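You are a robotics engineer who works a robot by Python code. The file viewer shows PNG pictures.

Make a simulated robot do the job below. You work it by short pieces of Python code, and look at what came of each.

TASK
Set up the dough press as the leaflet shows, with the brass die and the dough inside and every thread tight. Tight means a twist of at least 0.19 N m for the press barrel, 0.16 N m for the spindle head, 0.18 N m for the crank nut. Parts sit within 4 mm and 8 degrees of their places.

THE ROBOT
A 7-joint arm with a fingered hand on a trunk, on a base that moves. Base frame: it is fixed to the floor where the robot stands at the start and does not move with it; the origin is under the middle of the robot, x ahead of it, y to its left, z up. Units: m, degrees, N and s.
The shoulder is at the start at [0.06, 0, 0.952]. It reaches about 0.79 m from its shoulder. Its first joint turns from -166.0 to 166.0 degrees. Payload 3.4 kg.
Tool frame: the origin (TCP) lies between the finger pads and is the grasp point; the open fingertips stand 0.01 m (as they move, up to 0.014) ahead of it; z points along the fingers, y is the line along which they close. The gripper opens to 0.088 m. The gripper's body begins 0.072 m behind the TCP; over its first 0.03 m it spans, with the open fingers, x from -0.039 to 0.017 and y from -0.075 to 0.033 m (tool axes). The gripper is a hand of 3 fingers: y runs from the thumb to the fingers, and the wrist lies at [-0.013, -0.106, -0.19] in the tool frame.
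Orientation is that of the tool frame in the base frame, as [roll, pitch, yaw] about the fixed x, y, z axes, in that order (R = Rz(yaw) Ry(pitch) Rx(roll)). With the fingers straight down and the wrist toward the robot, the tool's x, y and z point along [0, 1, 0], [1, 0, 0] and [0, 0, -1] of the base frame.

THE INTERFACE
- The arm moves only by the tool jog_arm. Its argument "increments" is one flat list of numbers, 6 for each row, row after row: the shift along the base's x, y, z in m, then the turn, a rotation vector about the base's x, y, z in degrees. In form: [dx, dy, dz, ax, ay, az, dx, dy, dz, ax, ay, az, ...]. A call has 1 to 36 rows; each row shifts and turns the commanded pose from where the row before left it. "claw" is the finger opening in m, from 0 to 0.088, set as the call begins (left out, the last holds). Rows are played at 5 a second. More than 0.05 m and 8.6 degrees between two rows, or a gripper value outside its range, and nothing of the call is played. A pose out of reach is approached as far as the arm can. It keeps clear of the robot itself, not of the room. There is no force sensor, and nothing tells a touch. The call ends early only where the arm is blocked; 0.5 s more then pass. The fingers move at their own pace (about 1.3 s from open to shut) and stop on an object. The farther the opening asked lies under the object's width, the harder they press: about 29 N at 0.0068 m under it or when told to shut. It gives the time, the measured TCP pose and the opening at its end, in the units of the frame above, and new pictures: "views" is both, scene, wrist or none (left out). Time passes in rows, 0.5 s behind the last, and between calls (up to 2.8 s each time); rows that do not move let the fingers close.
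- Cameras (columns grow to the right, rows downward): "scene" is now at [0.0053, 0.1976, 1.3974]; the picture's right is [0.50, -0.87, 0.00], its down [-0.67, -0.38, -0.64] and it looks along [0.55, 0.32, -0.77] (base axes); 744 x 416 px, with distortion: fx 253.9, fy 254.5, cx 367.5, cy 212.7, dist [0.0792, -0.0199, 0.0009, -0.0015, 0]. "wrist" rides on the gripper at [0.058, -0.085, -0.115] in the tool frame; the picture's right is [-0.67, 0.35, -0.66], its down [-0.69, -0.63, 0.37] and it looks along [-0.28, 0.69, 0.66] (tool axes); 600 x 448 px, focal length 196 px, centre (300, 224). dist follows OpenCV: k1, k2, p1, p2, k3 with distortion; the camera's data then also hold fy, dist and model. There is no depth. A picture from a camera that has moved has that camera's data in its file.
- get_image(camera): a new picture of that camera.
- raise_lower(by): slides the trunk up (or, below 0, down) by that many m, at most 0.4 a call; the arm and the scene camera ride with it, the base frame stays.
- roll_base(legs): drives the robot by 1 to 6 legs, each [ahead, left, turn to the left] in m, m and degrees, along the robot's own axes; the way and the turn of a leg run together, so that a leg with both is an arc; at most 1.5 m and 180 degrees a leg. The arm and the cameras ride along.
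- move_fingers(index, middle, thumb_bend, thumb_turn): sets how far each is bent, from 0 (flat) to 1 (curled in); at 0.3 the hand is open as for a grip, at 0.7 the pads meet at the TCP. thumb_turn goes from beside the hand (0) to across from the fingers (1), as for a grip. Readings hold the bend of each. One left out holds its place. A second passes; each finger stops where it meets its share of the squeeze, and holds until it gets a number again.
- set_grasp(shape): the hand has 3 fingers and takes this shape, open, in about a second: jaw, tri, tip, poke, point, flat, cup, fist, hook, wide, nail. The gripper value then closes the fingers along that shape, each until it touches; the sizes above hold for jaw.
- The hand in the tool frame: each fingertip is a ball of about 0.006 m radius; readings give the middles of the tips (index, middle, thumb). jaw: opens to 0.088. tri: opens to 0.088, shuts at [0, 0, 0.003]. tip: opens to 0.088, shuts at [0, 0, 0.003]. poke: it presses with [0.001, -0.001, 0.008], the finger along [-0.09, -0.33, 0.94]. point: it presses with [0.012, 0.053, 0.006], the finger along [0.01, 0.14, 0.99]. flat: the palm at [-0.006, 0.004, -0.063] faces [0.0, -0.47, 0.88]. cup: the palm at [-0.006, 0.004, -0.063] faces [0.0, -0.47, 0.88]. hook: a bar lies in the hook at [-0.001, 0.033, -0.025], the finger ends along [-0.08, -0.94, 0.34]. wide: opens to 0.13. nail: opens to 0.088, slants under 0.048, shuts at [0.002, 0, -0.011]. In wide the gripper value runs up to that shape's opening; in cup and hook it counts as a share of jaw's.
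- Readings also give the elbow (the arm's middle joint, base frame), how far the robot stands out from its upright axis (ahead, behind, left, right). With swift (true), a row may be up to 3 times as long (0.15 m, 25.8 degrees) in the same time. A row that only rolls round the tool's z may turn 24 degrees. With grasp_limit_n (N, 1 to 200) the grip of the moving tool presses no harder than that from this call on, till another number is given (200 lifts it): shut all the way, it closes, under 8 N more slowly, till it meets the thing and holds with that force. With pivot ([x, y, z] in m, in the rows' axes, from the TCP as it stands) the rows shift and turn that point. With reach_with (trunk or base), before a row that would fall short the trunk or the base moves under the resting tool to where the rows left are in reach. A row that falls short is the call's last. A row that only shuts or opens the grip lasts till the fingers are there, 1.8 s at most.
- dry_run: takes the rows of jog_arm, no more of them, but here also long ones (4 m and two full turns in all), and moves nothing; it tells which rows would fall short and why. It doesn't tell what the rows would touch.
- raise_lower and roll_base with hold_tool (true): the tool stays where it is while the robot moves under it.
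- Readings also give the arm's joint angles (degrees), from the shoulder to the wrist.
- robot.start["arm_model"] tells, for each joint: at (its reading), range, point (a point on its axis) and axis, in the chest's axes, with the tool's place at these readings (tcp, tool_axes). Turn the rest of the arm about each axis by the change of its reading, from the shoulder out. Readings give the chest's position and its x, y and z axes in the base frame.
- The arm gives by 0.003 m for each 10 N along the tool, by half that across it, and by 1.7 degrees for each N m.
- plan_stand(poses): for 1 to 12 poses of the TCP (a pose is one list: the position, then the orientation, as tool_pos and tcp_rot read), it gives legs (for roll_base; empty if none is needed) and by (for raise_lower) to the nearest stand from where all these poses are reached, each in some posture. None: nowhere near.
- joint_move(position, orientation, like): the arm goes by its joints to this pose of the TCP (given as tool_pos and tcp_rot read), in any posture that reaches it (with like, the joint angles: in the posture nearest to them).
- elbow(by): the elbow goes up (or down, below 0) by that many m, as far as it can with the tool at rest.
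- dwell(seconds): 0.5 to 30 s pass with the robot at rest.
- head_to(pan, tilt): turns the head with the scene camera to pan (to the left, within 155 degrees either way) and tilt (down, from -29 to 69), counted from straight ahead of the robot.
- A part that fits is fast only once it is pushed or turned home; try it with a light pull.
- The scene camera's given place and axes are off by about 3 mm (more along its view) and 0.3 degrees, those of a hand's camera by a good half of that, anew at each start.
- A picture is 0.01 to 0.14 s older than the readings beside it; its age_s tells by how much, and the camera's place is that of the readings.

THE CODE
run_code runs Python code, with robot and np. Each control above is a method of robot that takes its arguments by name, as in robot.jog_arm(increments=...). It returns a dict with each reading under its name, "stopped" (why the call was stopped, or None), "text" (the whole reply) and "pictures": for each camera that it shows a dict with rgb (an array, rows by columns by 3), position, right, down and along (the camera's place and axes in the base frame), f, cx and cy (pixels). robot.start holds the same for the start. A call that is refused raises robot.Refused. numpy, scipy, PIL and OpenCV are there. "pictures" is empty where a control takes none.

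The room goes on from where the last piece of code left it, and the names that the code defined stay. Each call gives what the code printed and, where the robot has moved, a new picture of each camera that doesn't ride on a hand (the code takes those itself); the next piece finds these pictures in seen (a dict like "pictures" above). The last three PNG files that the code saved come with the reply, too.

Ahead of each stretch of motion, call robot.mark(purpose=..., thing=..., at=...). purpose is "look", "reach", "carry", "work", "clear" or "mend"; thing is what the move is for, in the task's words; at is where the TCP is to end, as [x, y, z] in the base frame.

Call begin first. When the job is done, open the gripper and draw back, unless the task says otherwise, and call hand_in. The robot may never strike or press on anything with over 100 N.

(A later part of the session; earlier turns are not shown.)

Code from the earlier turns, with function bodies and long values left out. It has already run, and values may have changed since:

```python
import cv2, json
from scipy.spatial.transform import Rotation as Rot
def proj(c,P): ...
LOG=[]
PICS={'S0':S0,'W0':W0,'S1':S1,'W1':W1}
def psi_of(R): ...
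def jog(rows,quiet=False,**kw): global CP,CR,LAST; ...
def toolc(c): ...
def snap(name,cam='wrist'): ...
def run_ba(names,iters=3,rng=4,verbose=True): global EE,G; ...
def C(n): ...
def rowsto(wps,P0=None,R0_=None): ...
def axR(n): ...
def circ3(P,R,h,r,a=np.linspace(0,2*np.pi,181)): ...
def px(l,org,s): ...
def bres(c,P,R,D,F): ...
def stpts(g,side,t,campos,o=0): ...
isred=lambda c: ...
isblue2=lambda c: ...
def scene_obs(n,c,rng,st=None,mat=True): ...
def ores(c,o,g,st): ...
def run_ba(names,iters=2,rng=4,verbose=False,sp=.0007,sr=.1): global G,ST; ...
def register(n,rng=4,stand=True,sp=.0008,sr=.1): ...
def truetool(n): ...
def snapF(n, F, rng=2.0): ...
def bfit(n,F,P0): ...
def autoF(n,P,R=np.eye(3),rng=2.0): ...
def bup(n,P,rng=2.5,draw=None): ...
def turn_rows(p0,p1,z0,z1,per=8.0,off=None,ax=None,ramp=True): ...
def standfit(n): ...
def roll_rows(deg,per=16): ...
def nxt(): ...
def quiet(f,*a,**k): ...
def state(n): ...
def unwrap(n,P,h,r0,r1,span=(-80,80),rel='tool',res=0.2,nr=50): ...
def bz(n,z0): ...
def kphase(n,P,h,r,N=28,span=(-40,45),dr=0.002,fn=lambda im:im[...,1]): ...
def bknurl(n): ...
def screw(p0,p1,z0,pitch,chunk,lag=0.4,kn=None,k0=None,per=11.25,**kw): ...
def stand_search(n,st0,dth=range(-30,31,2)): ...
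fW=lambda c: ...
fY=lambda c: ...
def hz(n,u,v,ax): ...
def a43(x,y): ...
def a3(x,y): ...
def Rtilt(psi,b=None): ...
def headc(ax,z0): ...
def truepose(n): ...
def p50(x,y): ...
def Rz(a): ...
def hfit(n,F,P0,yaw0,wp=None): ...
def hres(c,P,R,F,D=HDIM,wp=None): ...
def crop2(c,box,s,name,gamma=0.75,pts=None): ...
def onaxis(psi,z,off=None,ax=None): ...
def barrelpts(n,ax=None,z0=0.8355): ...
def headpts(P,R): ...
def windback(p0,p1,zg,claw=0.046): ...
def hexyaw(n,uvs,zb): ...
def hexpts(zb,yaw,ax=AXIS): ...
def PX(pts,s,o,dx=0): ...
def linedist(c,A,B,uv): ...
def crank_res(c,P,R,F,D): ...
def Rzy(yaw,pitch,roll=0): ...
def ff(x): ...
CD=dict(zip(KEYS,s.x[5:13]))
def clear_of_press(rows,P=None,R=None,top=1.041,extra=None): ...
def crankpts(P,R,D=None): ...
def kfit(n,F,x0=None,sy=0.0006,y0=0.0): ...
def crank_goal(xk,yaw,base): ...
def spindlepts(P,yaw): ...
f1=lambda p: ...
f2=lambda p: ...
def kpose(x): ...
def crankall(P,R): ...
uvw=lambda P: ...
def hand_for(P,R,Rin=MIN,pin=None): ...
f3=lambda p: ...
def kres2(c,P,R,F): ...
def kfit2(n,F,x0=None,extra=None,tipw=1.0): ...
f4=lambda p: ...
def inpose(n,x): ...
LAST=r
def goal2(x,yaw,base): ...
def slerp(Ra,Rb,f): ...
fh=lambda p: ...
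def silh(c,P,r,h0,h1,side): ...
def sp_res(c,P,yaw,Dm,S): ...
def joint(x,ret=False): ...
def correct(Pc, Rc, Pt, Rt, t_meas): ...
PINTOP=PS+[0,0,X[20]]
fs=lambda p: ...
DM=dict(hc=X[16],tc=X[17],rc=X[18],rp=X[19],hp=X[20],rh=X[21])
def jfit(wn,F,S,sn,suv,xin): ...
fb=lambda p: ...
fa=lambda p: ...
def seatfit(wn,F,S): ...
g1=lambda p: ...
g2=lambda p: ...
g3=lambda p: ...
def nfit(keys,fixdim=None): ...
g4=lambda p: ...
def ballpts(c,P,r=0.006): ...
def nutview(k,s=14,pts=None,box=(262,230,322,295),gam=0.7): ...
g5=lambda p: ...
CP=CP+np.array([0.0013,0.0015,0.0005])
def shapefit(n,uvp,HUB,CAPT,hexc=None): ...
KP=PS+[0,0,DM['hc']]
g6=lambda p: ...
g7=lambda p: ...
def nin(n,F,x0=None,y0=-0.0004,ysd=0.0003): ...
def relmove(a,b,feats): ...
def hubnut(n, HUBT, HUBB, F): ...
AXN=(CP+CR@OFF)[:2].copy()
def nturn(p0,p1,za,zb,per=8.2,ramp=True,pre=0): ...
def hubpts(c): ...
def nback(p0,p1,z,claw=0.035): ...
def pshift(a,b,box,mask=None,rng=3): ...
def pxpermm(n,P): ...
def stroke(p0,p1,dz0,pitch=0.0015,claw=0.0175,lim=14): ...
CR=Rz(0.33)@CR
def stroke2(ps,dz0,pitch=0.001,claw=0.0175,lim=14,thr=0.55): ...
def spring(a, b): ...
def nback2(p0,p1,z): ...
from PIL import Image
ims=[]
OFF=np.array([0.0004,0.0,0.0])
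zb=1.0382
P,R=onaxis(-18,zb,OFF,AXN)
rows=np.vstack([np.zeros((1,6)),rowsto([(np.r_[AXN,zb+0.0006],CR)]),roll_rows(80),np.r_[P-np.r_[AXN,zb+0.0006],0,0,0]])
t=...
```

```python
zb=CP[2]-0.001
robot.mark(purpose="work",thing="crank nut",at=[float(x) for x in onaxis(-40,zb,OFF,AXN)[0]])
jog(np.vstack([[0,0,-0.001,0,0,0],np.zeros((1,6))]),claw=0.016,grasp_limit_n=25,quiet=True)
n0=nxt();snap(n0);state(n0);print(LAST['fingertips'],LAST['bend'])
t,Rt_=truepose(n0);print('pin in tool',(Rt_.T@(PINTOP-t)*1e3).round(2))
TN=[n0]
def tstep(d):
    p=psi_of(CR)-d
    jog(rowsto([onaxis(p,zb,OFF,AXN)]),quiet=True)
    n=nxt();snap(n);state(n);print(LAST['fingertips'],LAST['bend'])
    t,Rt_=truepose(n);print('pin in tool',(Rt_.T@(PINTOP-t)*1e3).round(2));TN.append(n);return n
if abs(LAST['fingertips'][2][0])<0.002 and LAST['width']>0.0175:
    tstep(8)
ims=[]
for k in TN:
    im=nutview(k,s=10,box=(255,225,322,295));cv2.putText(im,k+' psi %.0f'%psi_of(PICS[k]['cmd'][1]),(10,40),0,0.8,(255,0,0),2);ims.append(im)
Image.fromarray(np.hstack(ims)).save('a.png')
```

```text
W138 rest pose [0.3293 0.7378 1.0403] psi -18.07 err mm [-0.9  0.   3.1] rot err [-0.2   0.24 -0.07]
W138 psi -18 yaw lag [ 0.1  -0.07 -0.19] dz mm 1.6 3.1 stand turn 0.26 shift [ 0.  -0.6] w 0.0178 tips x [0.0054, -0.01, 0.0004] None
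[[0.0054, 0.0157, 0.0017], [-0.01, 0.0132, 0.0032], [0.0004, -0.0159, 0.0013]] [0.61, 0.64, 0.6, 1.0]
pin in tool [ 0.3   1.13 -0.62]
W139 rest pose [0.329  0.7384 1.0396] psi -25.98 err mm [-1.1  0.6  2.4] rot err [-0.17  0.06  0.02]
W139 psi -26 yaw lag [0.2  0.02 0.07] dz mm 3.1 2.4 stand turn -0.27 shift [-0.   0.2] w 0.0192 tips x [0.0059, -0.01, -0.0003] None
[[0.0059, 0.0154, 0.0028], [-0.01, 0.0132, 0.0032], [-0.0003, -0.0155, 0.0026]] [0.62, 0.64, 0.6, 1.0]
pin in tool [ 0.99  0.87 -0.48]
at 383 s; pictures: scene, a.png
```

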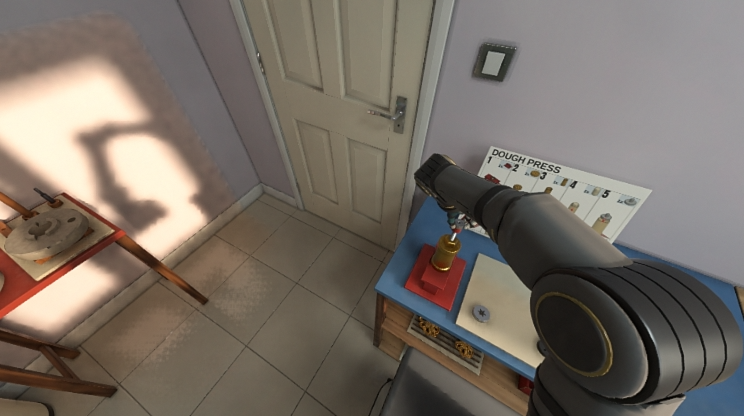

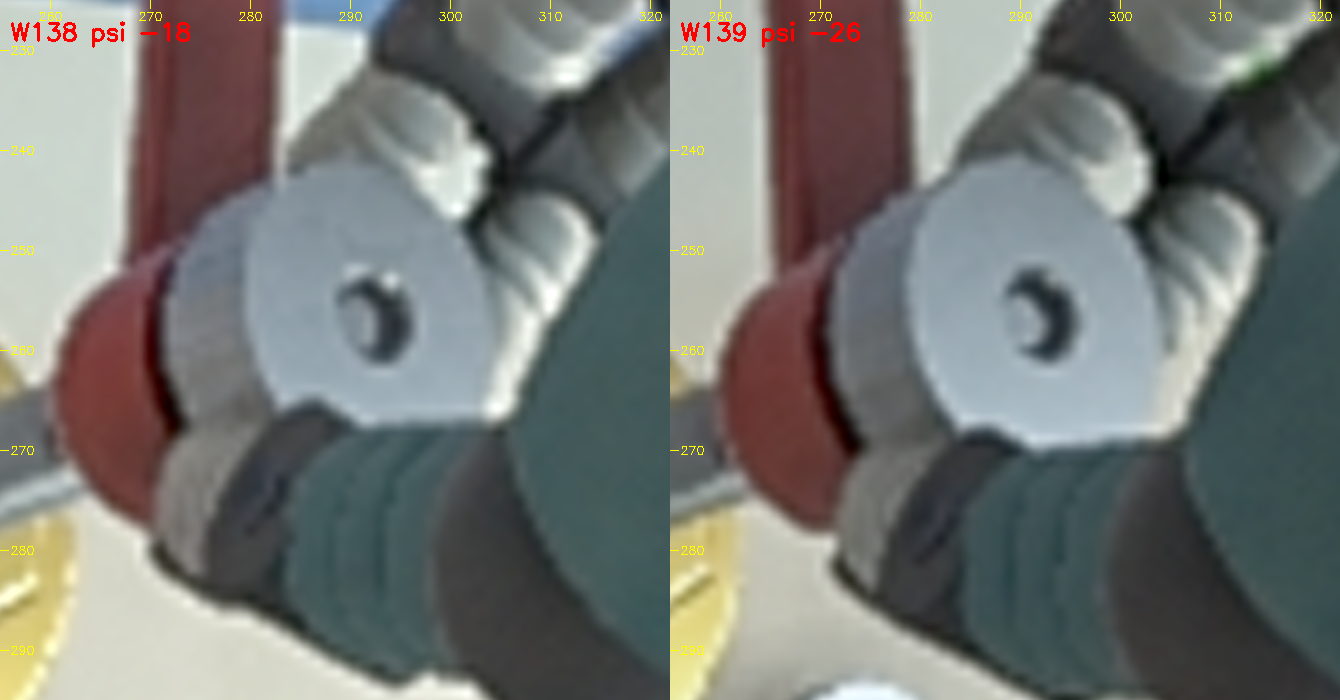

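```python
def showT(ks,s=7,box=(255,225,322,295)):
    ims=[]
    for k in ks:
        im=nutview(k,s=s,box=box);cv2.putText(im,k+' psi %.0f'%psi_of(PICS[k]['cmd'][1]),(10,40),0,0.8,(255,0,0),2);ims.append(im)
    while len(ims)%3: ims.append(ims[0]*0)
    Image.fromarray(np.vstack([np.hstack(ims[i:i+3]) for i in range(0,len(ims),3)])).save('a.png')
tstep(7);showT(TN)
```

```text
W140 rest pose [0.3284 0.7378 1.0398] psi -32.55 err mm [-1.7 -0.   2.6] rot err [-0.3   0.02  0.45]
W140 psi -33 yaw lag [0.5  0.45 0.47] dz mm 3.1 2.6 stand turn -0.06 shift [-0.6  0.5] w 0.0188 tips x [0.0057, -0.009, -0.0003] None
[[0.0057, 0.016, 0.0028], [-0.009, 0.0122, 0.0035], [-0.0003, -0.0155, 0.0026]] [0.61, 0.64, 0.61, 1.0]
pin in tool [ 1.04  1.07 -0.5 ]
at 384 s; pictures: scene, a.png
```

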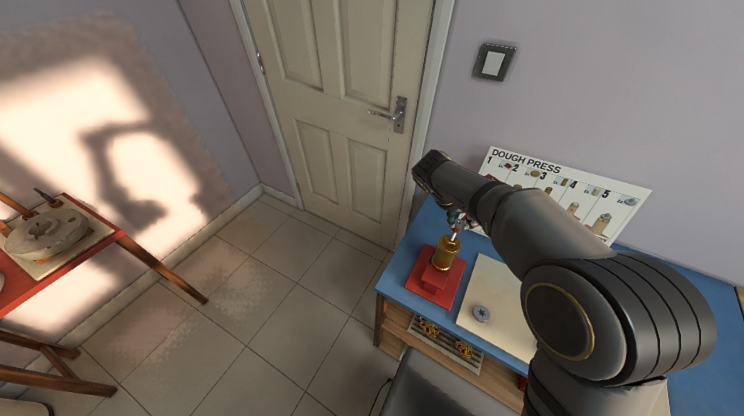

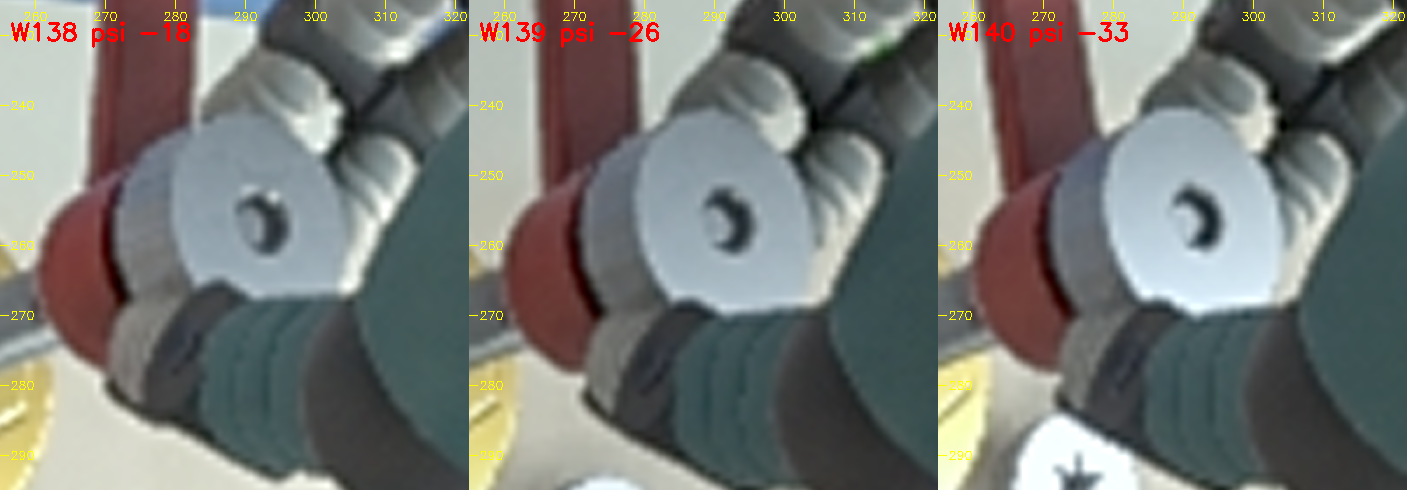

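```python
tstep(6);showT(TN)
```

```text
W141 rest pose [0.3284 0.7381 1.0391] psi -38.55 err mm [-1.6  0.2  1.9] rot err [0.05 0.54 0.45]
W141 psi -39 yaw lag [0.5  0.45 0.42] dz mm 1.7 1.9 stand turn 0.03 shift [-0.6  0.3] w 0.018 tips x [0.0057, -0.0102, -0.0016] None
[[0.0057, 0.016, 0.0028], [-0.0102, 0.0127, 0.0031], [-0.0016, -0.0159, 0.0022]] [0.61, 0.64, 0.61, 1.0]
pin in tool [ 1.05  0.59 -0.61]
at 384 s; pictures: scene, a.png
```

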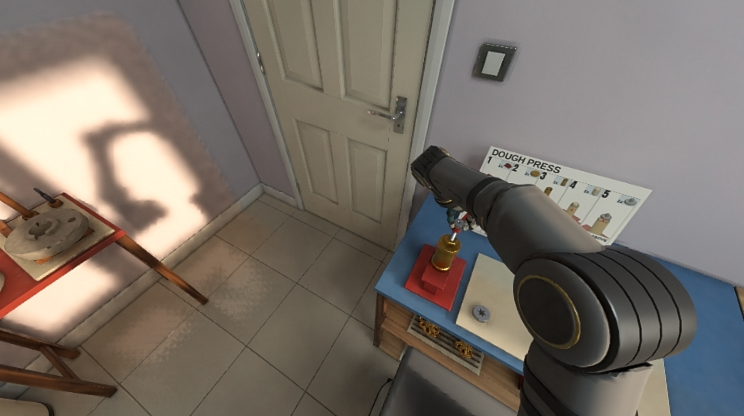

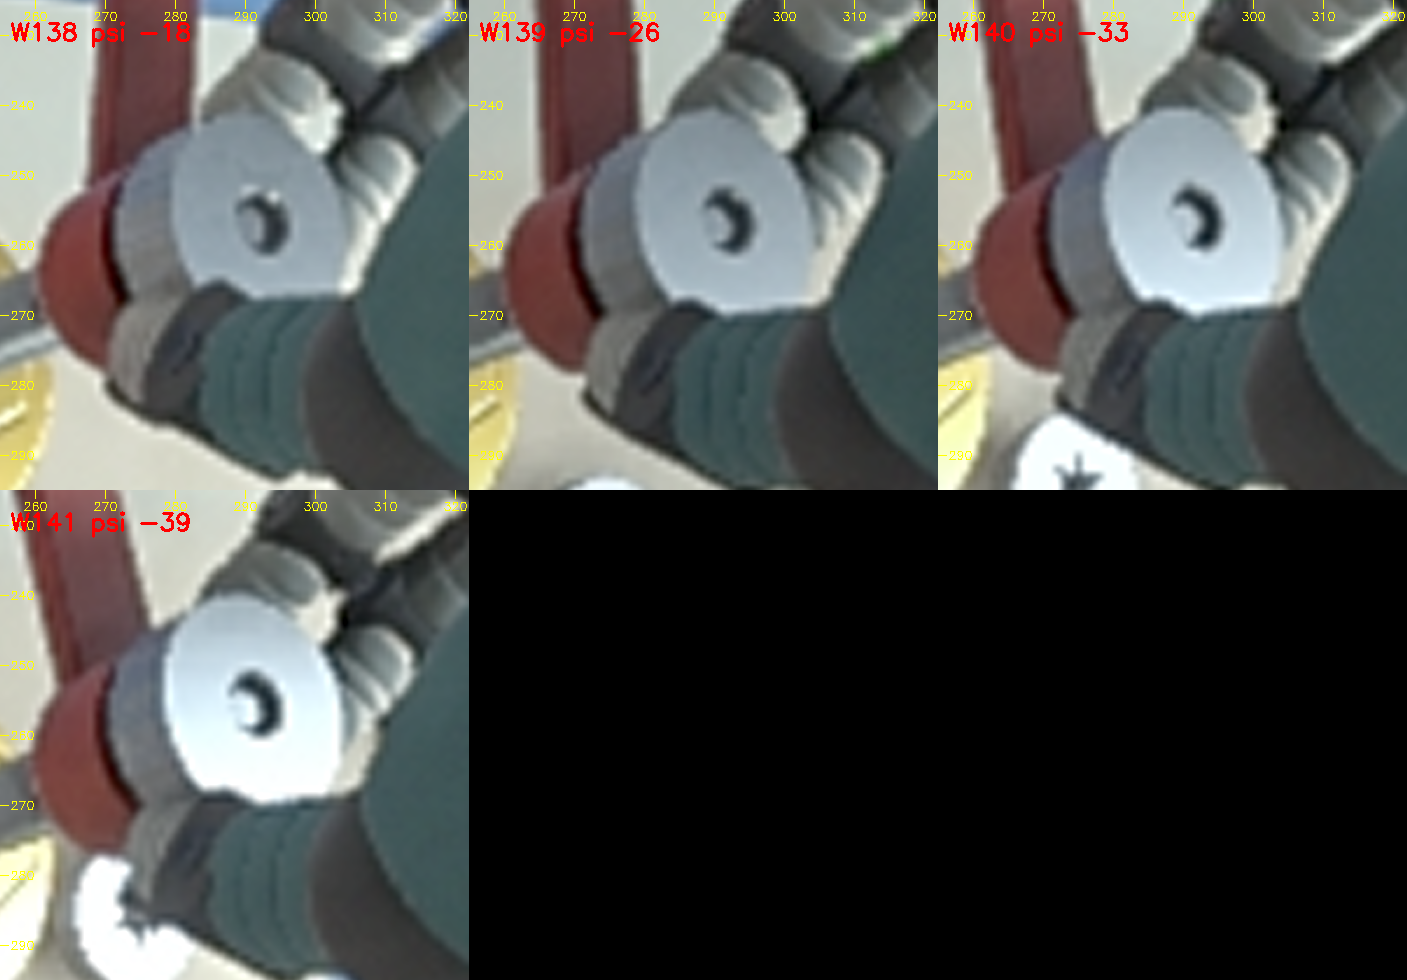

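```python
def unside(n,a0=-180,a1=180):
    c=C(n);t,Rt_=truepose(n)
    cam=c['position'];ac=np.degrees(np.arctan2(cam[1]-PINTOP[1],cam[0]-PINTOP[0]))
    A=np.radians(np.arange(60,240,0.25));Z=np.arange(1.0445,1.029,-0.0001)
    aa,zz=np.meshgrid(A,Z);X=np.stack([PINTOP[0]+0.0126*np.cos(aa),PINTOP[1]+0.0126*np.sin(aa),zz],-1).reshape(-1,3)
    uv=proj(c,X).reshape(*aa.shape,2).astype(np.float32)
    return cv2.remap(PICS[n]['rgb'],uv[...,0],uv[...,1],cv2.INTER_CUBIC),ac
rows_=[]
for n in ['W137']+TN:
    im,ac=unside(n);print(n,ac);g=cv2.cvtColor(im,cv2.COLOR_RGB2GRAY).astype(float)
    hp=g-cv2.GaussianBlur(g,(0,0),sigmaX=40,sigmaY=0.1)
    rows_.append(np.hstack([im,np.repeat(np.clip(128+hp*12,0,255).astype(np.uint8)[...,None],3,2)]))
Image.fromarray(np.vstack(rows_)).save('a.png')
# crank heading
ims=[]
for n in ['W137']+TN:
    c=C(n);xs=np.arange(-0.02,0.085,0.00015);ys=np.arange(0.02,-0.02,-0.00015);xx,yy=np.meshgrid(xs,ys)
    h=np.radians(12.5);X=np.stack([KP[0]+xx*np.cos(h)-yy*np.sin(h),KP[1]+xx*np.sin(h)+yy*np.cos(h),0*xx+KP[2]+CD['a1']],-1).reshape(-1,3)
    uv=proj(c,X).reshape(*xx.shape,2).astype(np.float32);im=cv2.remap(PICS[n]['rgb'],uv[...,0],uv[...,1],cv2.INTER_CUBIC)
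    for y in (CD['w'],-CD['w']): im[int((0.02-y)/0.00015),::4]=(0,255,0)
    ims.append(im)
ims.append(ims[0]*0)
Image.fromarray(np.vstack([np.hstack(ims[i:i+2]) for i in range(0,6,2)])).save('b.png')
```

```text
W137 128.60753428997515
W138 128.78699522369837
W139 121.42668056393171
W140 114.96964916761091
W141 108.40597242849235
at 384 s; pictures: a.png, b.png
```

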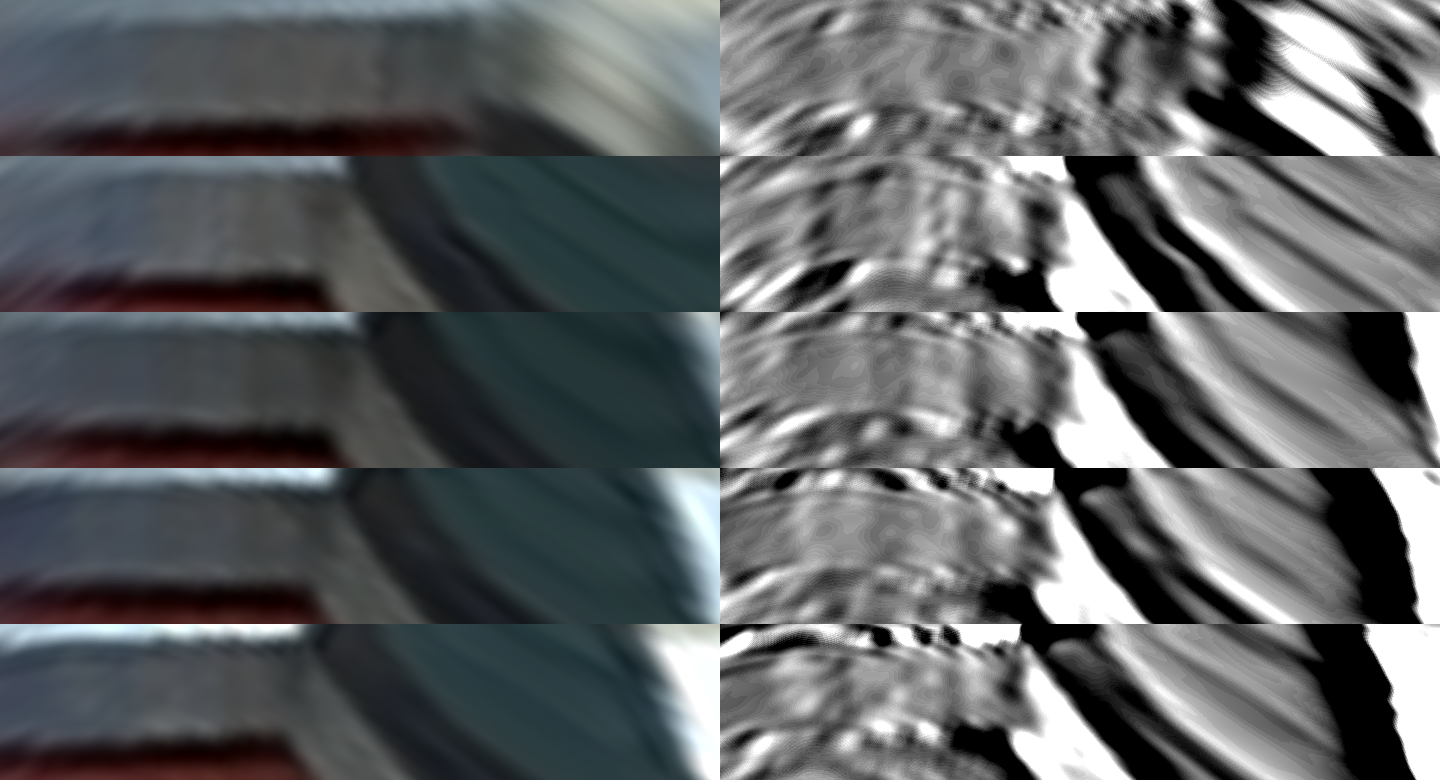

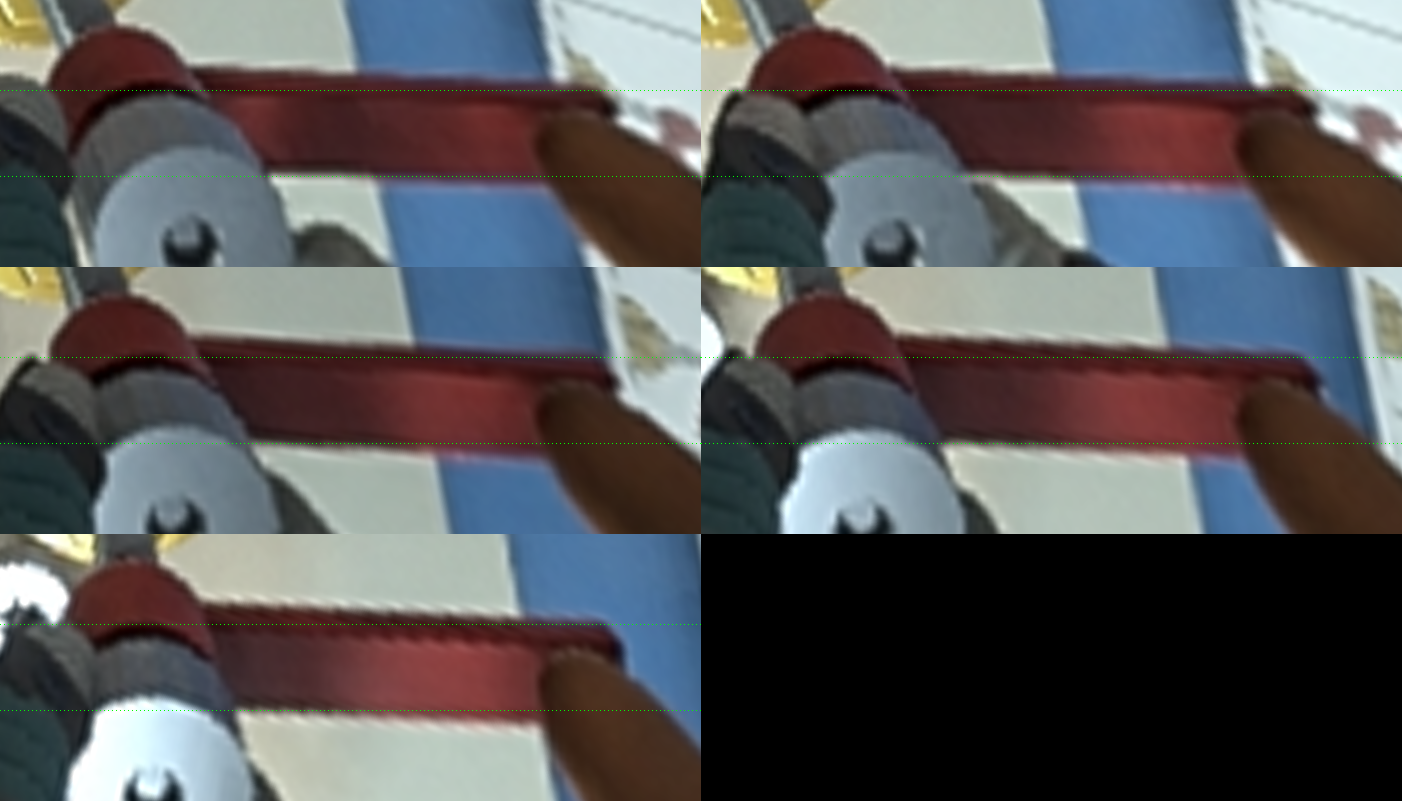

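```python
p=psi_of(CR)-7
robot.mark(purpose="work",thing="crank nut",at=[float(x) for x in onaxis(p,zb,OFF,AXN)[0]])
jog(np.vstack([np.zeros((1,6)),rowsto([onaxis(p,zb,OFF,AXN)])]),claw=0.012,grasp_limit_n=200,quiet=True)
n=nxt();snap(n);state(n);print(LAST['fingertips'],LAST['bend'])
t,Rt_=truepose(n);print('pin in tool',(Rt_.T@(PINTOP-t)*1e3).round(2));TN.append(n)
showT(TN)
rows_=[]
for n in TN:
    im,ac=unside(n);g=cv2.cvtColor(im,cv2.COLOR_RGB2GRAY).astype(float)
    hp=g-cv2.GaussianBlur(g,(0,0),sigmaX=40,sigmaY=0.1)
    rows_.append(np.hstack([im,np.repeat(np.clip(128+hp*12,0,255).astype(np.uint8)[...,None],3,2)]))
Image.fromarray(np.vstack(rows_)).save('b.png')
```

```text
W142 rest pose [0.3269 0.7369 1.0403] psi -45.67 err mm [-3.2 -1.   3.1] rot err [-0.01  0.4   0.33]
W142 psi -46 yaw lag [0.5  0.33 0.4 ] dz mm 2.6 3.1 stand turn -0.05 shift [-0.7  0.8] w 0.0136 tips x [0.0092, -0.0099, -0.0004] None
[[0.0092, 0.0153, 0.0033], [-0.0099, 0.0096, 0.0017], [-0.0004, -0.0153, 0.002]] [0.62, 0.67, 0.61, 1.0]
pin in tool [ 3.64  0.56 -1.12]
at 386 s; pictures: scene, a.png, b.png
```

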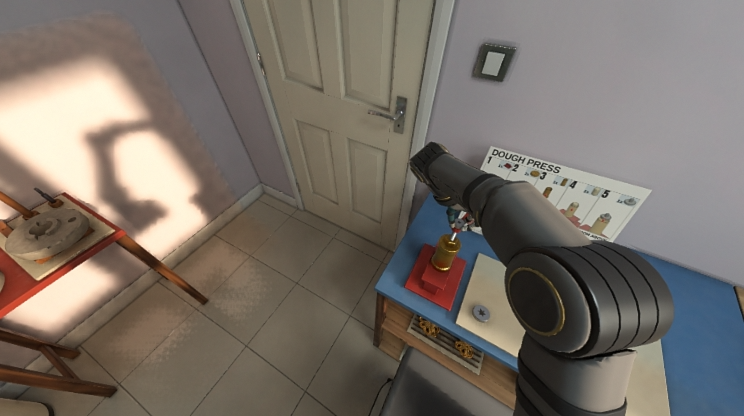

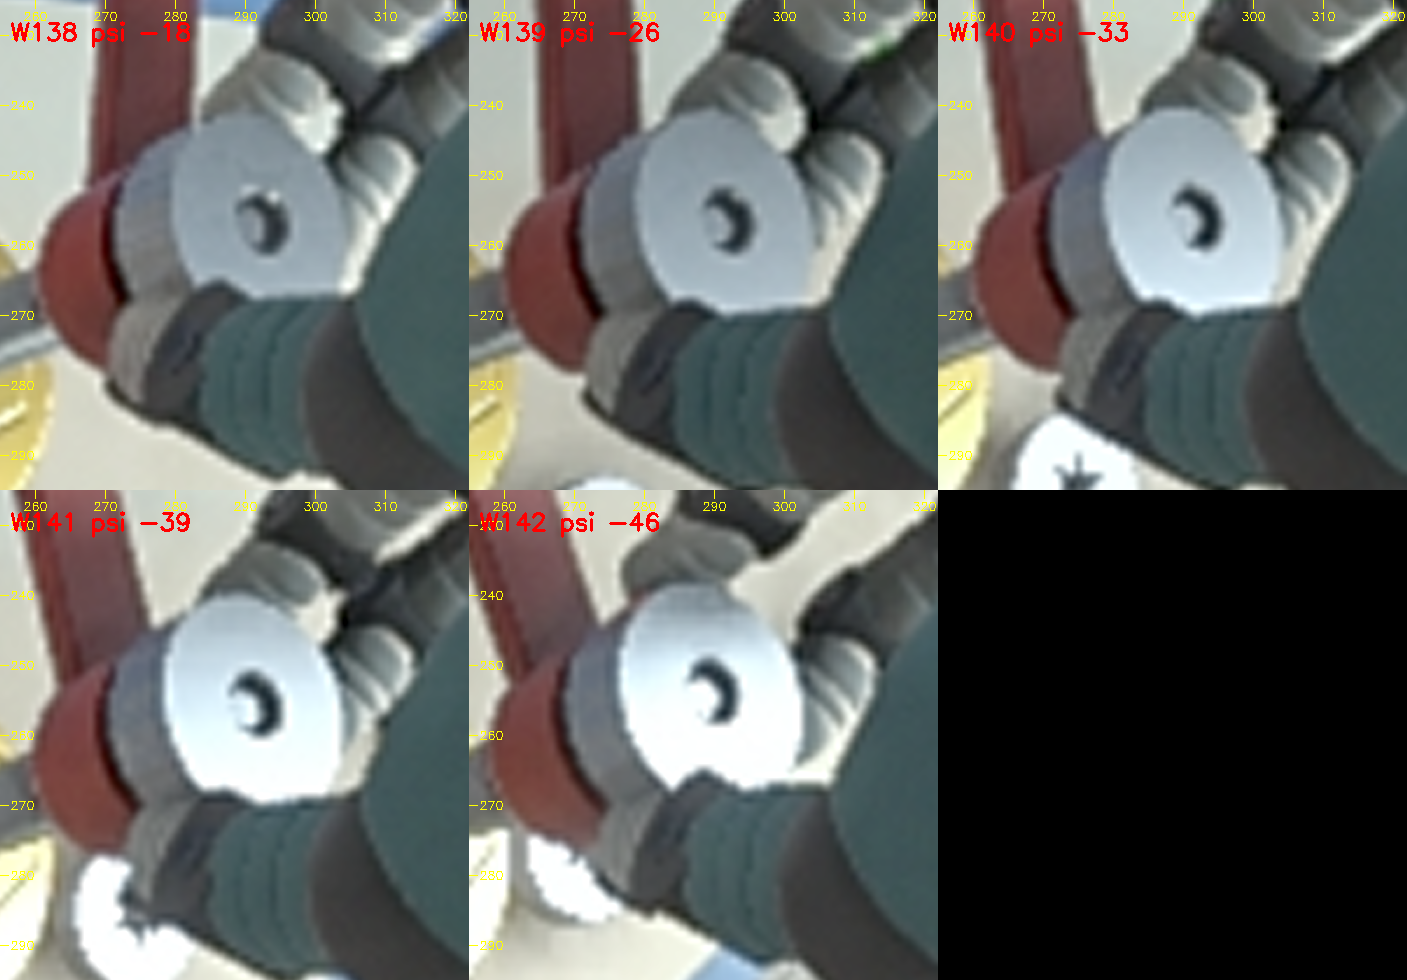

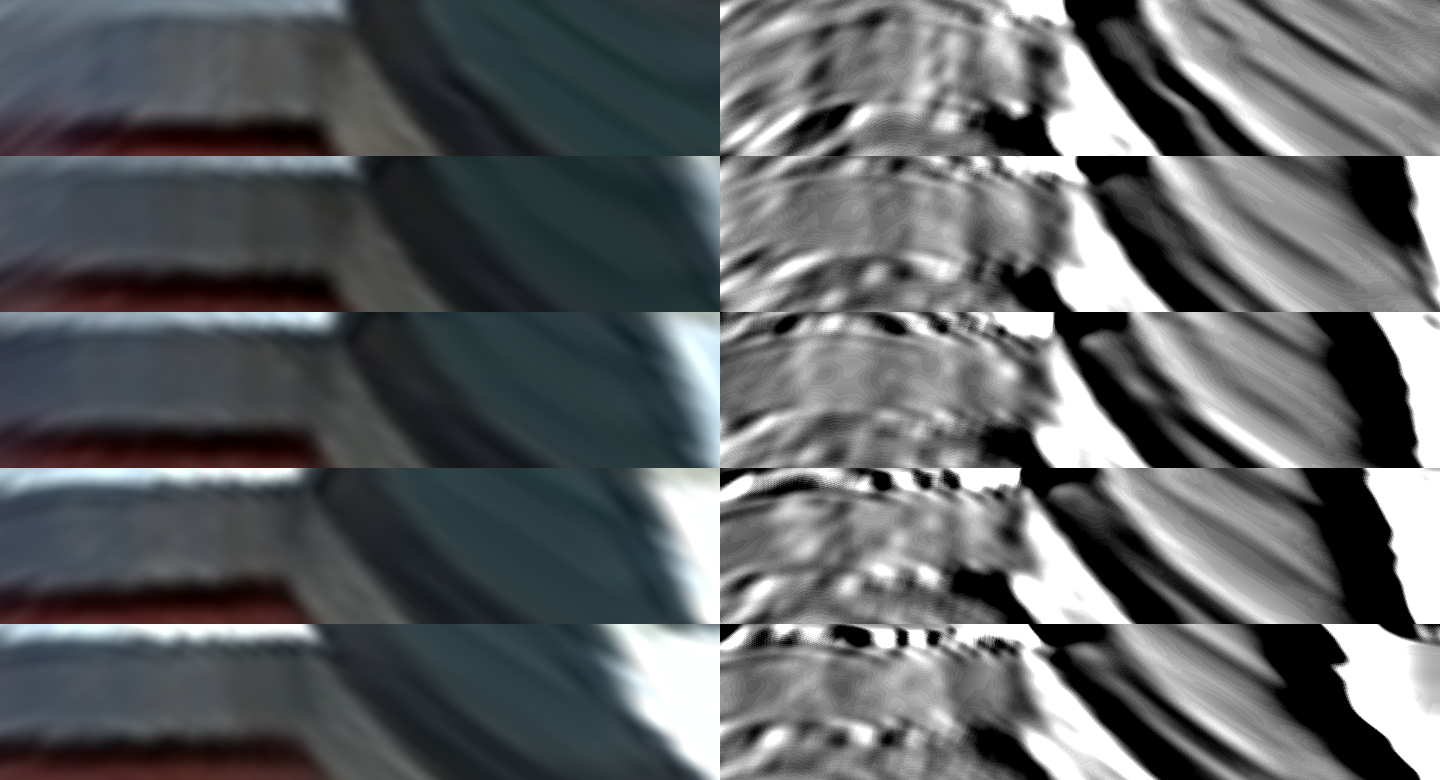

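```python
nl=TN[-1]
robot.mark(purpose="clear",thing="crank nut",at=[float(x) for x in CP])
jog(np.zeros((1,6)),claw=0.04,quiet=True)
n=nxt();snap(n);state(n);NR=n
rv=spring(nl,n);print('torque',-rv[2]/1.7)
print('baselines')
for k in sorted([k for k in PICS if k.startswith('W') and k[1:].isdigit() and int(k[1:])>=105],key=lambda k:int(k[1:])):
    c=PICS[k];Pc,Rc=toolc(c);Rr=truepose(k)[1];CRk=c['cmd'][1]
    print(k,'psi %.0f'%psi_of(CRk),[round(float(np.degrees(Rot.from_matrix(X@CRk.T).as_rotvec()[2])),2) for X in (Rc,Rr)],k in EE,'tips y',(c['tips'][:,1]*1e3).round(0))
```

```text
W143 rest pose [0.3281 0.7379 1.0386] psi -45.79 err mm [-1.9 -0.   1.4] rot err [0.02 0.42 0.21]
W143 psi -46 yaw lag [0.2  0.21 0.12] dz mm 1.6 1.4 stand turn -0.08 shift [-1.1  0. ] w 0.0402 tips x [0.0063, -0.0097, -0.0002] None
W142 -> W143 rotation (base) deg [ 0.263 -0.244 -0.171] camera shift mm [ 1.05 -0.21 -0.01] n 219 med res 0.84
torque 0.10080517266280273
baselines
W105 psi 125 [-0.07, -0.07] False tips y [ 17.  16. -16.]
W106 psi 143 [-0.02, -0.02] False tips y [ 16.  16. -18.]
W107 psi -172 [-0.14, -0.27] True tips y [ 16.  16. -18.]
W108 psi -172 [-0.14, -0.27] True tips y [ 16.  16. -18.]
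W109 psi -172 [-0.13, -0.19] True tips y [ 16.  16. -18.]
W110 psi -172 [-0.13, -0.18] True tips y [ 16.  16. -18.]
W111 psi -172 [-0.08, -0.08] True tips y [ 16.  16. -18.]
W112 psi 88 [0.18, 0.26] True tips y [ 17.  16. -18.]
W113 psi -5 [-0.05, -0.08] True tips y [ 15.  15. -16.]
W114 psi -98 [0.01, 0.25] True tips y [ 14.  14. -16.]
W115 psi -174 [0.16, 0.08] True tips y [ 23.  24. -25.]
W116 psi -98 [0.3, 0.57] True tips y [ 15.  16. -16.]
W117 psi -174 [0.27, 0.18] True tips y [ 23.  23. -24.]
W118 psi -98 [0.3, 0.44] True tips y [ 16.  15. -18.]
W119 psi -174 [0.25, 0.23] True tips y [ 23.  23. -24.]
W120 psi -98 [0.1, 0.26] True tips y [ 16.  14. -15.]
W121 psi -174 [0.27, 0.14] True tips y [ 23.  23. -24.]
W122 psi 88 [-0.02, 0.16] True tips y [ 16.  15. -16.]
W123 psi -5 [0.31, 0.32] True tips y [ 16.  16. -16.]
W124 psi -98 [0.29, 0.55] True tips y [ 17.  16. -16.]
W125 psi -98 [0.41, 0.41] False tips y [ 24.  23. -24.]
W126 psi -174 [0.2, -0.07] True tips y [ 24.  23. -24.]
W127 psi 151 [0.07, 0.11] True tips y [ 15.  15. -16.]
W128 psi 116 [0.09, 0.18] True tips y [ 15.  16. -16.]
W129 psi 81 [-0.09, -0.0] True tips y [ 15.  16. -16.]
W130 psi 46 [-0.01, 0.19] True tips y [ 15.  16. -15.]
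W131 psi 11 [0.07, 0.26] True tips y [ 15.  15. -15.]
W132 psi -24 [0.12, 0.15] True tips y [ 14.  15. -16.]
W133 psi -59 [-0.02, 0.03] True tips y [ 12.  15. -10.]
W134 psi -98 [0.06, 0.24] True tips y [ 14.  15. -18.]
W135 psi -98 [0.06, 0.24] True tips y [ 14.  15. -18.]
W136 psi -98 [0.06, 0.06] False tips y [ 14.  15. -18.]
W137 psi -18 [-0.06, -0.33] True tips y [ 23.  24. -24.]
W138 psi -18 [-0.07, -0.19] True tips y [ 16.  13. -16.]
W139 psi -26 [0.02, 0.07] True tips y [ 15.  13. -16.]
W140 psi -33 [0.45, 0.47] True tips y [ 16.  12. -16.]
W141 psi -39 [0.45, 0.42] True tips y [ 16.  13. -16.]
W142 psi -46 [0.33, 0.4] True tips y [ 15.  10. -15.]
W143 psi -46 [0.21, 0.12] True tips y [ 26.  26. -28.]
at 387 s; pictures: scene
```

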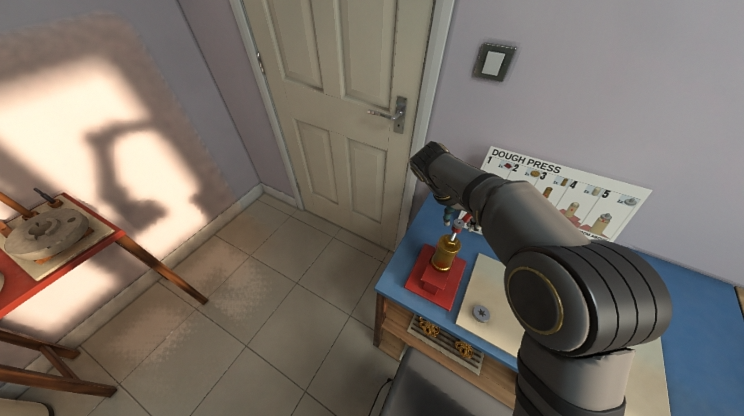

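```python
def topfit(n,rng=2.0):
    # refine the image position of the nut's top by its left edge / hole
    return C(n)
def untop(n,r=0.014,res=0.0001,z=1.0425):
    c=C(n);xs=np.arange(-r,r,res);xx,yy=np.meshgrid(xs,-xs)
    X=np.stack([PINTOP[0]+xx,PINTOP[1]+yy,0*xx+z],-1).reshape(-1,3);uv=proj(c,X).reshape(*xx.shape,2).astype(np.float32)
    return cv2.remap(PICS[n]['rgb'].astype(np.float32),uv[...,0],uv[...,1],cv2.INTER_CUBIC),np.hypot(xx,yy)
ks=['W128','W129','W130','W131','W132','W137','W138','W139','W140','W141','W142','W143']
ims=[]
for n in ks:
    im,rr=untop(n);g=im.mean(2);m=((rr<0.0115)&(rr>0.0048)&(g>0.8*np.median(g[(rr<0.0115)&(rr>0.0048)]))).astype(np.float32);m=cv2.erode(m,np.ones((9,9)))
    lp=cv2.GaussianBlur(g*m,(0,0),20)/np.maximum(cv2.GaussianBlur(m,(0,0),20),1e-3)
    hp=np.clip(128+(g/lp-1)*m*3000,0,255).astype(np.uint8);o=np.repeat(hp[...,None],3,2);cv2.putText(o,n+' %.0f'%psi_of(PICS[n]['cmd'][1]),(3,18),0,0.6,(255,0,0),2);ims.append(o)
Image.fromarray(np.vstack([np.hstack(ims[i:i+6]) for i in (0,6)])).save('a.png')
Image.fromarray(nutview(NR,s=14,box=(252,228,318,298),gam=1.0)).save('b.png')
print([ (k,PICS[k].get('age_s')) for k in ks])
```

```text
code191:13: RuntimeWarning: divide by zero encountered in divide
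  hp=np.clip(128+(g/lp-1)*m*3000,0,255).astype(np.uint8);o=np.repeat(hp[...,None],3,2);cv2.putText(o,n+' %.0f'%psi_of(PICS[n]['cmd'][1]),(3,18),0,0.6,(255,0,0),2);ims.append(o)
code191:13: RuntimeWarning: invalid value encountered in multiply
  hp=np.clip(128+(g/lp-1)*m*3000,0,255).astype(np.uint8);o=np.repeat(hp[...,None],3,2);cv2.putText(o,n+' %.0f'%psi_of(PICS[n]['cmd'][1]),(3,18),0,0.6,(255,0,0),2);ims.append(o)
code191:13: RuntimeWarning: invalid value encountered in cast
  hp=np.clip(128+(g/lp-1)*m*3000,0,255).astype(np.uint8);o=np.repeat(hp[...,None],3,2);cv2.putText(o,n+' %.0f'%psi_of(PICS[n]['cmd'][1]),(3,18),0,0.6,(255,0,0),2);ims.append(o)
[('W128', 0.114), ('W129', 0.101), ('W130', 0.105), ('W131', 0.109), ('W132', 0.113), ('W137', 0.113), ('W138', 0.117), ('W139', 0.12), ('W140', 0.122), ('W141', 0.124), ('W142', 0.127), ('W143', 0.097)]
at 387 s; pictures: a.png, b.png
```

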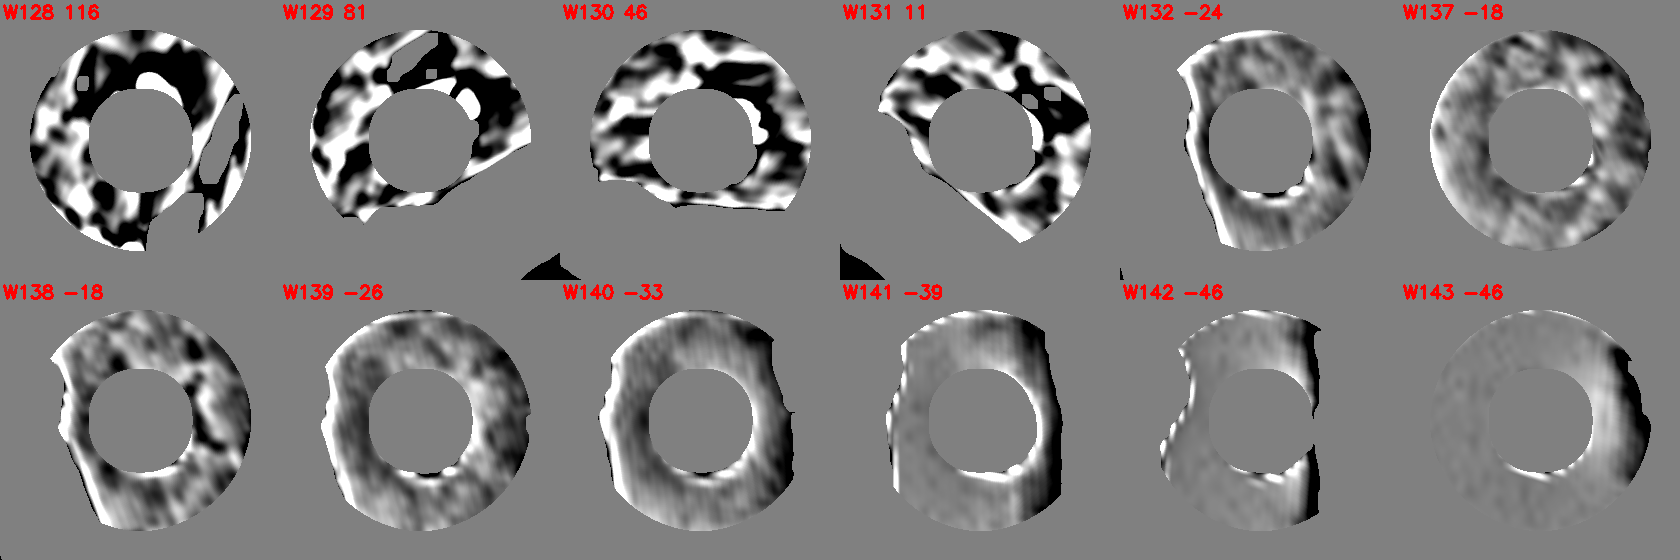

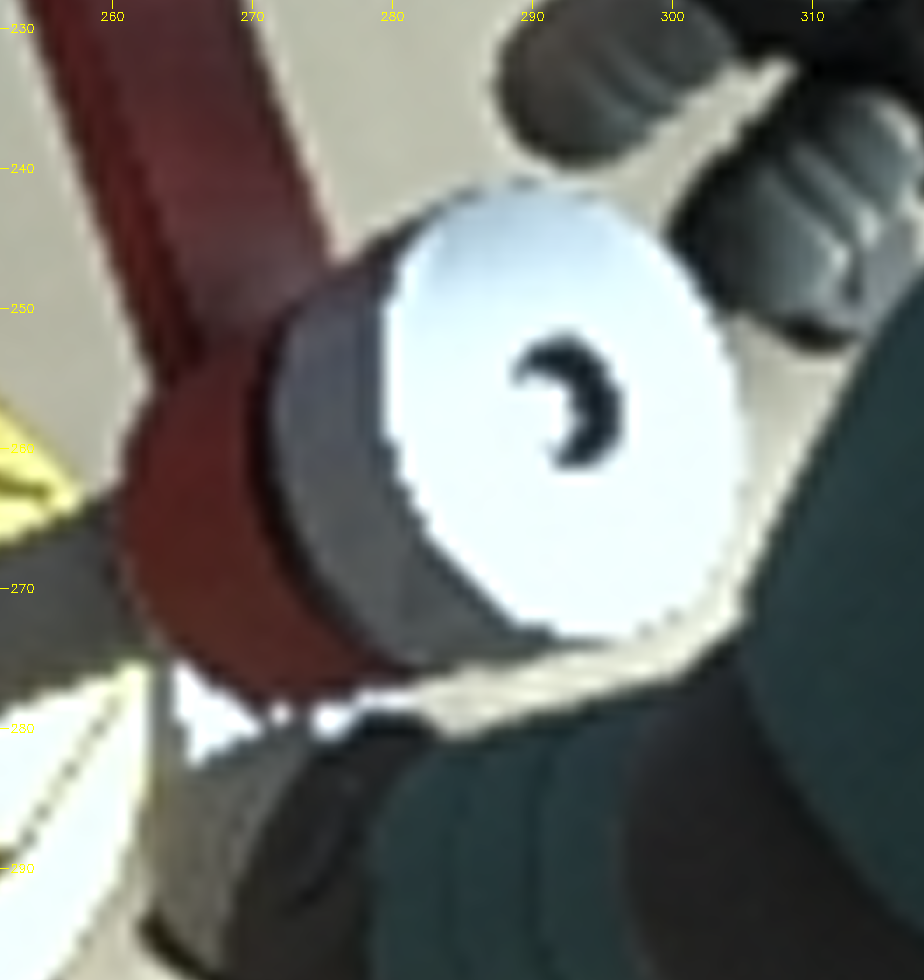

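```python
from scipy.ndimage import map_coordinates, gaussian_filter1d
def outline(n,z=1.0425):
    c=C(n);A=np.arange(0,360,1.5);r=np.arange(0.0095,0.016,0.00003);aa,rr=np.meshgrid(np.radians(A),r)
    X=np.stack([PINTOP[0]+rr*np.cos(aa),PINTOP[1]+rr*np.sin(aa),0*rr+z],-1).reshape(-1,3);uv=proj(c,X)
    g=PICS[n]['rgb'].astype(float)[...,2]
    I=map_coordinates(g,[uv[:,1],uv[:,0]],order=3).reshape(rr.shape);return A,r,I
ims=[]
for n in ['W137','W138','W139','W140','W141','W142','W143']:
    A,r,I=outline(n);im=cv2.resize(np.clip(I,0,255).astype(np.uint8),(1440,150));im=np.repeat(im[...,None],3,2)
    for a in range(0,360,30): im[:8,a*4]=(255,0,0)
    cv2.putText(im,n,(1300,30),0,0.8,(255,0,0),2);ims.append(im)
Image.fromarray(np.vstack(ims)).save('a.png')
# earlier close views of the nut on the mat
print([k for k in PICS if k.startswith('W')][-60:])
```

```text
['W84', 'W85', 'W86', 'W87', 'W88', 'W89', 'W90', 'W91', 'W92', 'W93', 'W94', 'W95', 'W96', 'W97', 'W98', 'W99', 'W100', 'W101', 'W102', 'W103', 'W104', 'W105', 'W106', 'W107', 'W108', 'W109', 'W110', 'W111', 'W112', 'W113', 'W114', 'W115', 'W116', 'W117', 'W118', 'W119', 'W120', 'W121', 'W122', 'W123', 'W124', 'W125', 'W126', 'W127', 'W128', 'W129', 'W130', 'W131', 'W132', 'W133', 'W134', 'W135', 'W136', 'W137', 'W138', 'W139', 'W140', 'W141', 'W142', 'W143']
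at 387 s; pictures: a.png
```

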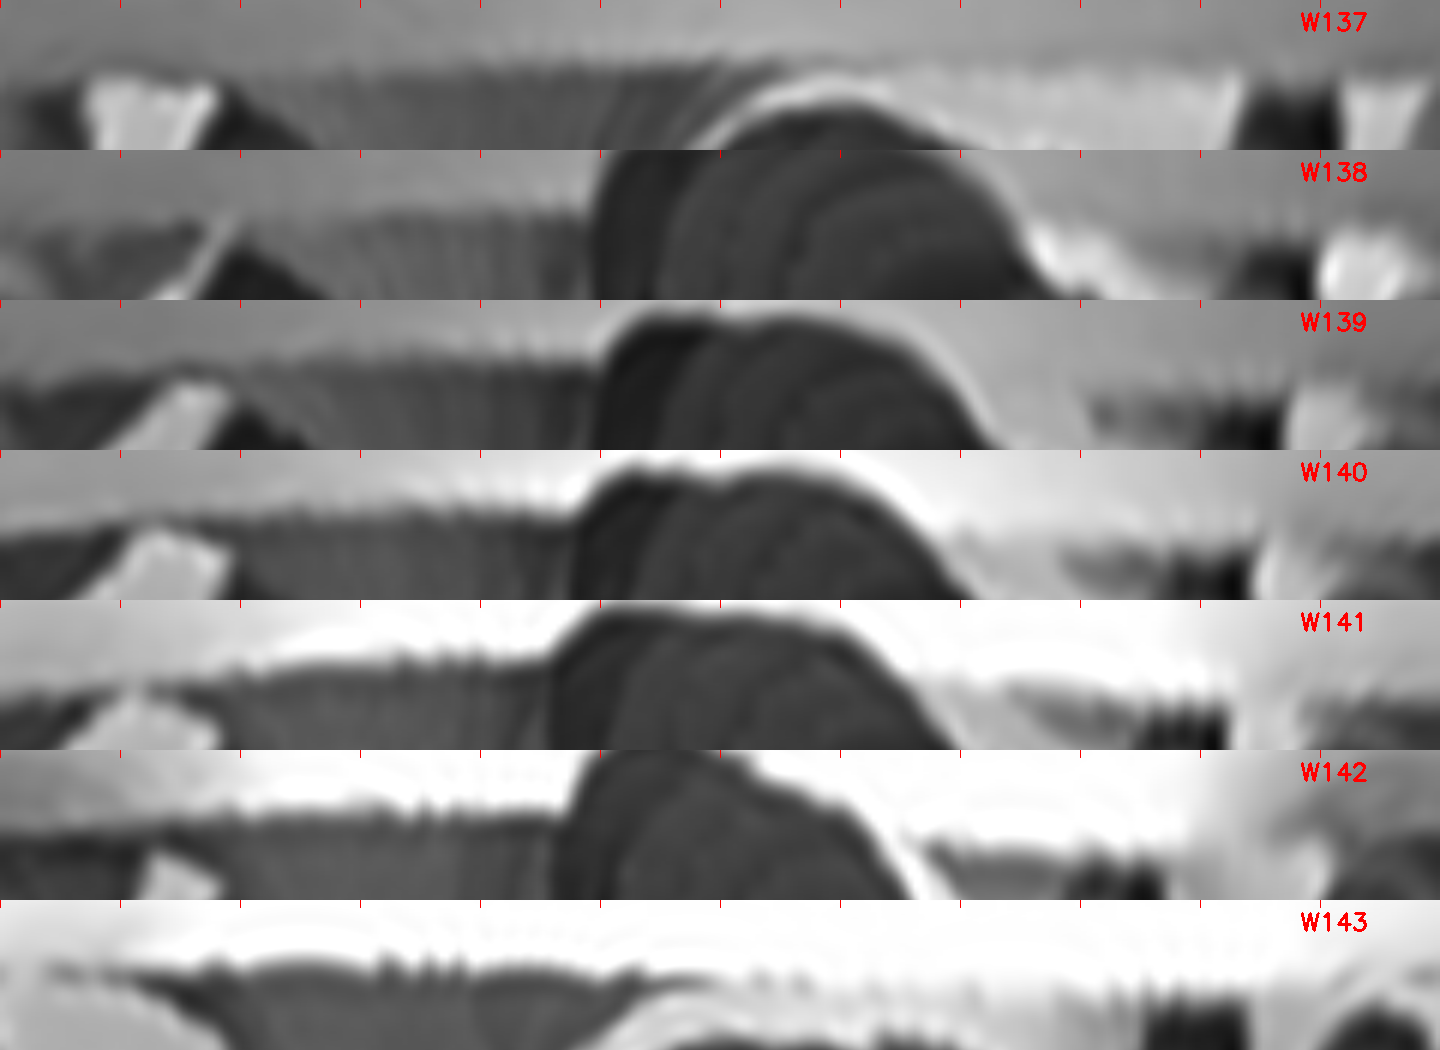

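```python
spring('W124','W125')
def holec(n):
    return None
def toppat(n,z=1.0425,gain=900):
    im,rr=untop(n,z=z);g=im.mean(2);ring=(rr<0.0115)&(rr>0.0048);med=np.median(g[ring])
    m=(ring&(g>0.75*med)&(g<1.3*med)).astype(np.float32);m=cv2.erode(m,np.ones((7,7)))
    lp=cv2.GaussianBlur(g*m,(0,0),25)/np.maximum(cv2.GaussianBlur(m,(0,0),25),1e-3)
    hp=np.where(m>0,g/np.maximum(lp,1)-1,0);return hp,m,im
ks=[('W115',.0036),('W117',.0028),('W119',.002),('W121',.0013),('W126',.0006),('W127',.0005),('W128',.0004),('W129',.0003),('W130',.0002),('W131',.0001)]
a=[];b=[]
for n,dz in ks:
    hp,m,im=toppat(n,1.0425+dz);o=np.repeat(np.clip(128+hp*900,0,255).astype(np.uint8)[...,None],3,2);cv2.putText(o,n+' %.0f'%psi_of(PICS[n]['cmd'][1]),(3,18),0,0.6,(255,0,0),2)
    a.append(np.vstack([o,np.clip(im*1.5,0,255).astype(np.uint8)]))
Image.fromarray(np.vstack([np.hstack(a[:5]),np.hstack(a[5:])])).save('a.png')
print(DM)
```

```text
W124 -> W125 rotation (base) deg [ 0.002  0.075 -0.196] camera shift mm [-0.   -1.54  0.02] n 164 med res 0.8
{'hc': np.float64(0.07864472696180773), 'tc': np.float64(0.0038825678222602295), 'rc': np.float64(0.008146855691046794), 'rp': np.float64(0.0027305820625099873), 'hp': np.float64(0.1028821181409552), 'rh': np.float64(0.01644165760202093)}
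at 387 s; pictures: a.png
```

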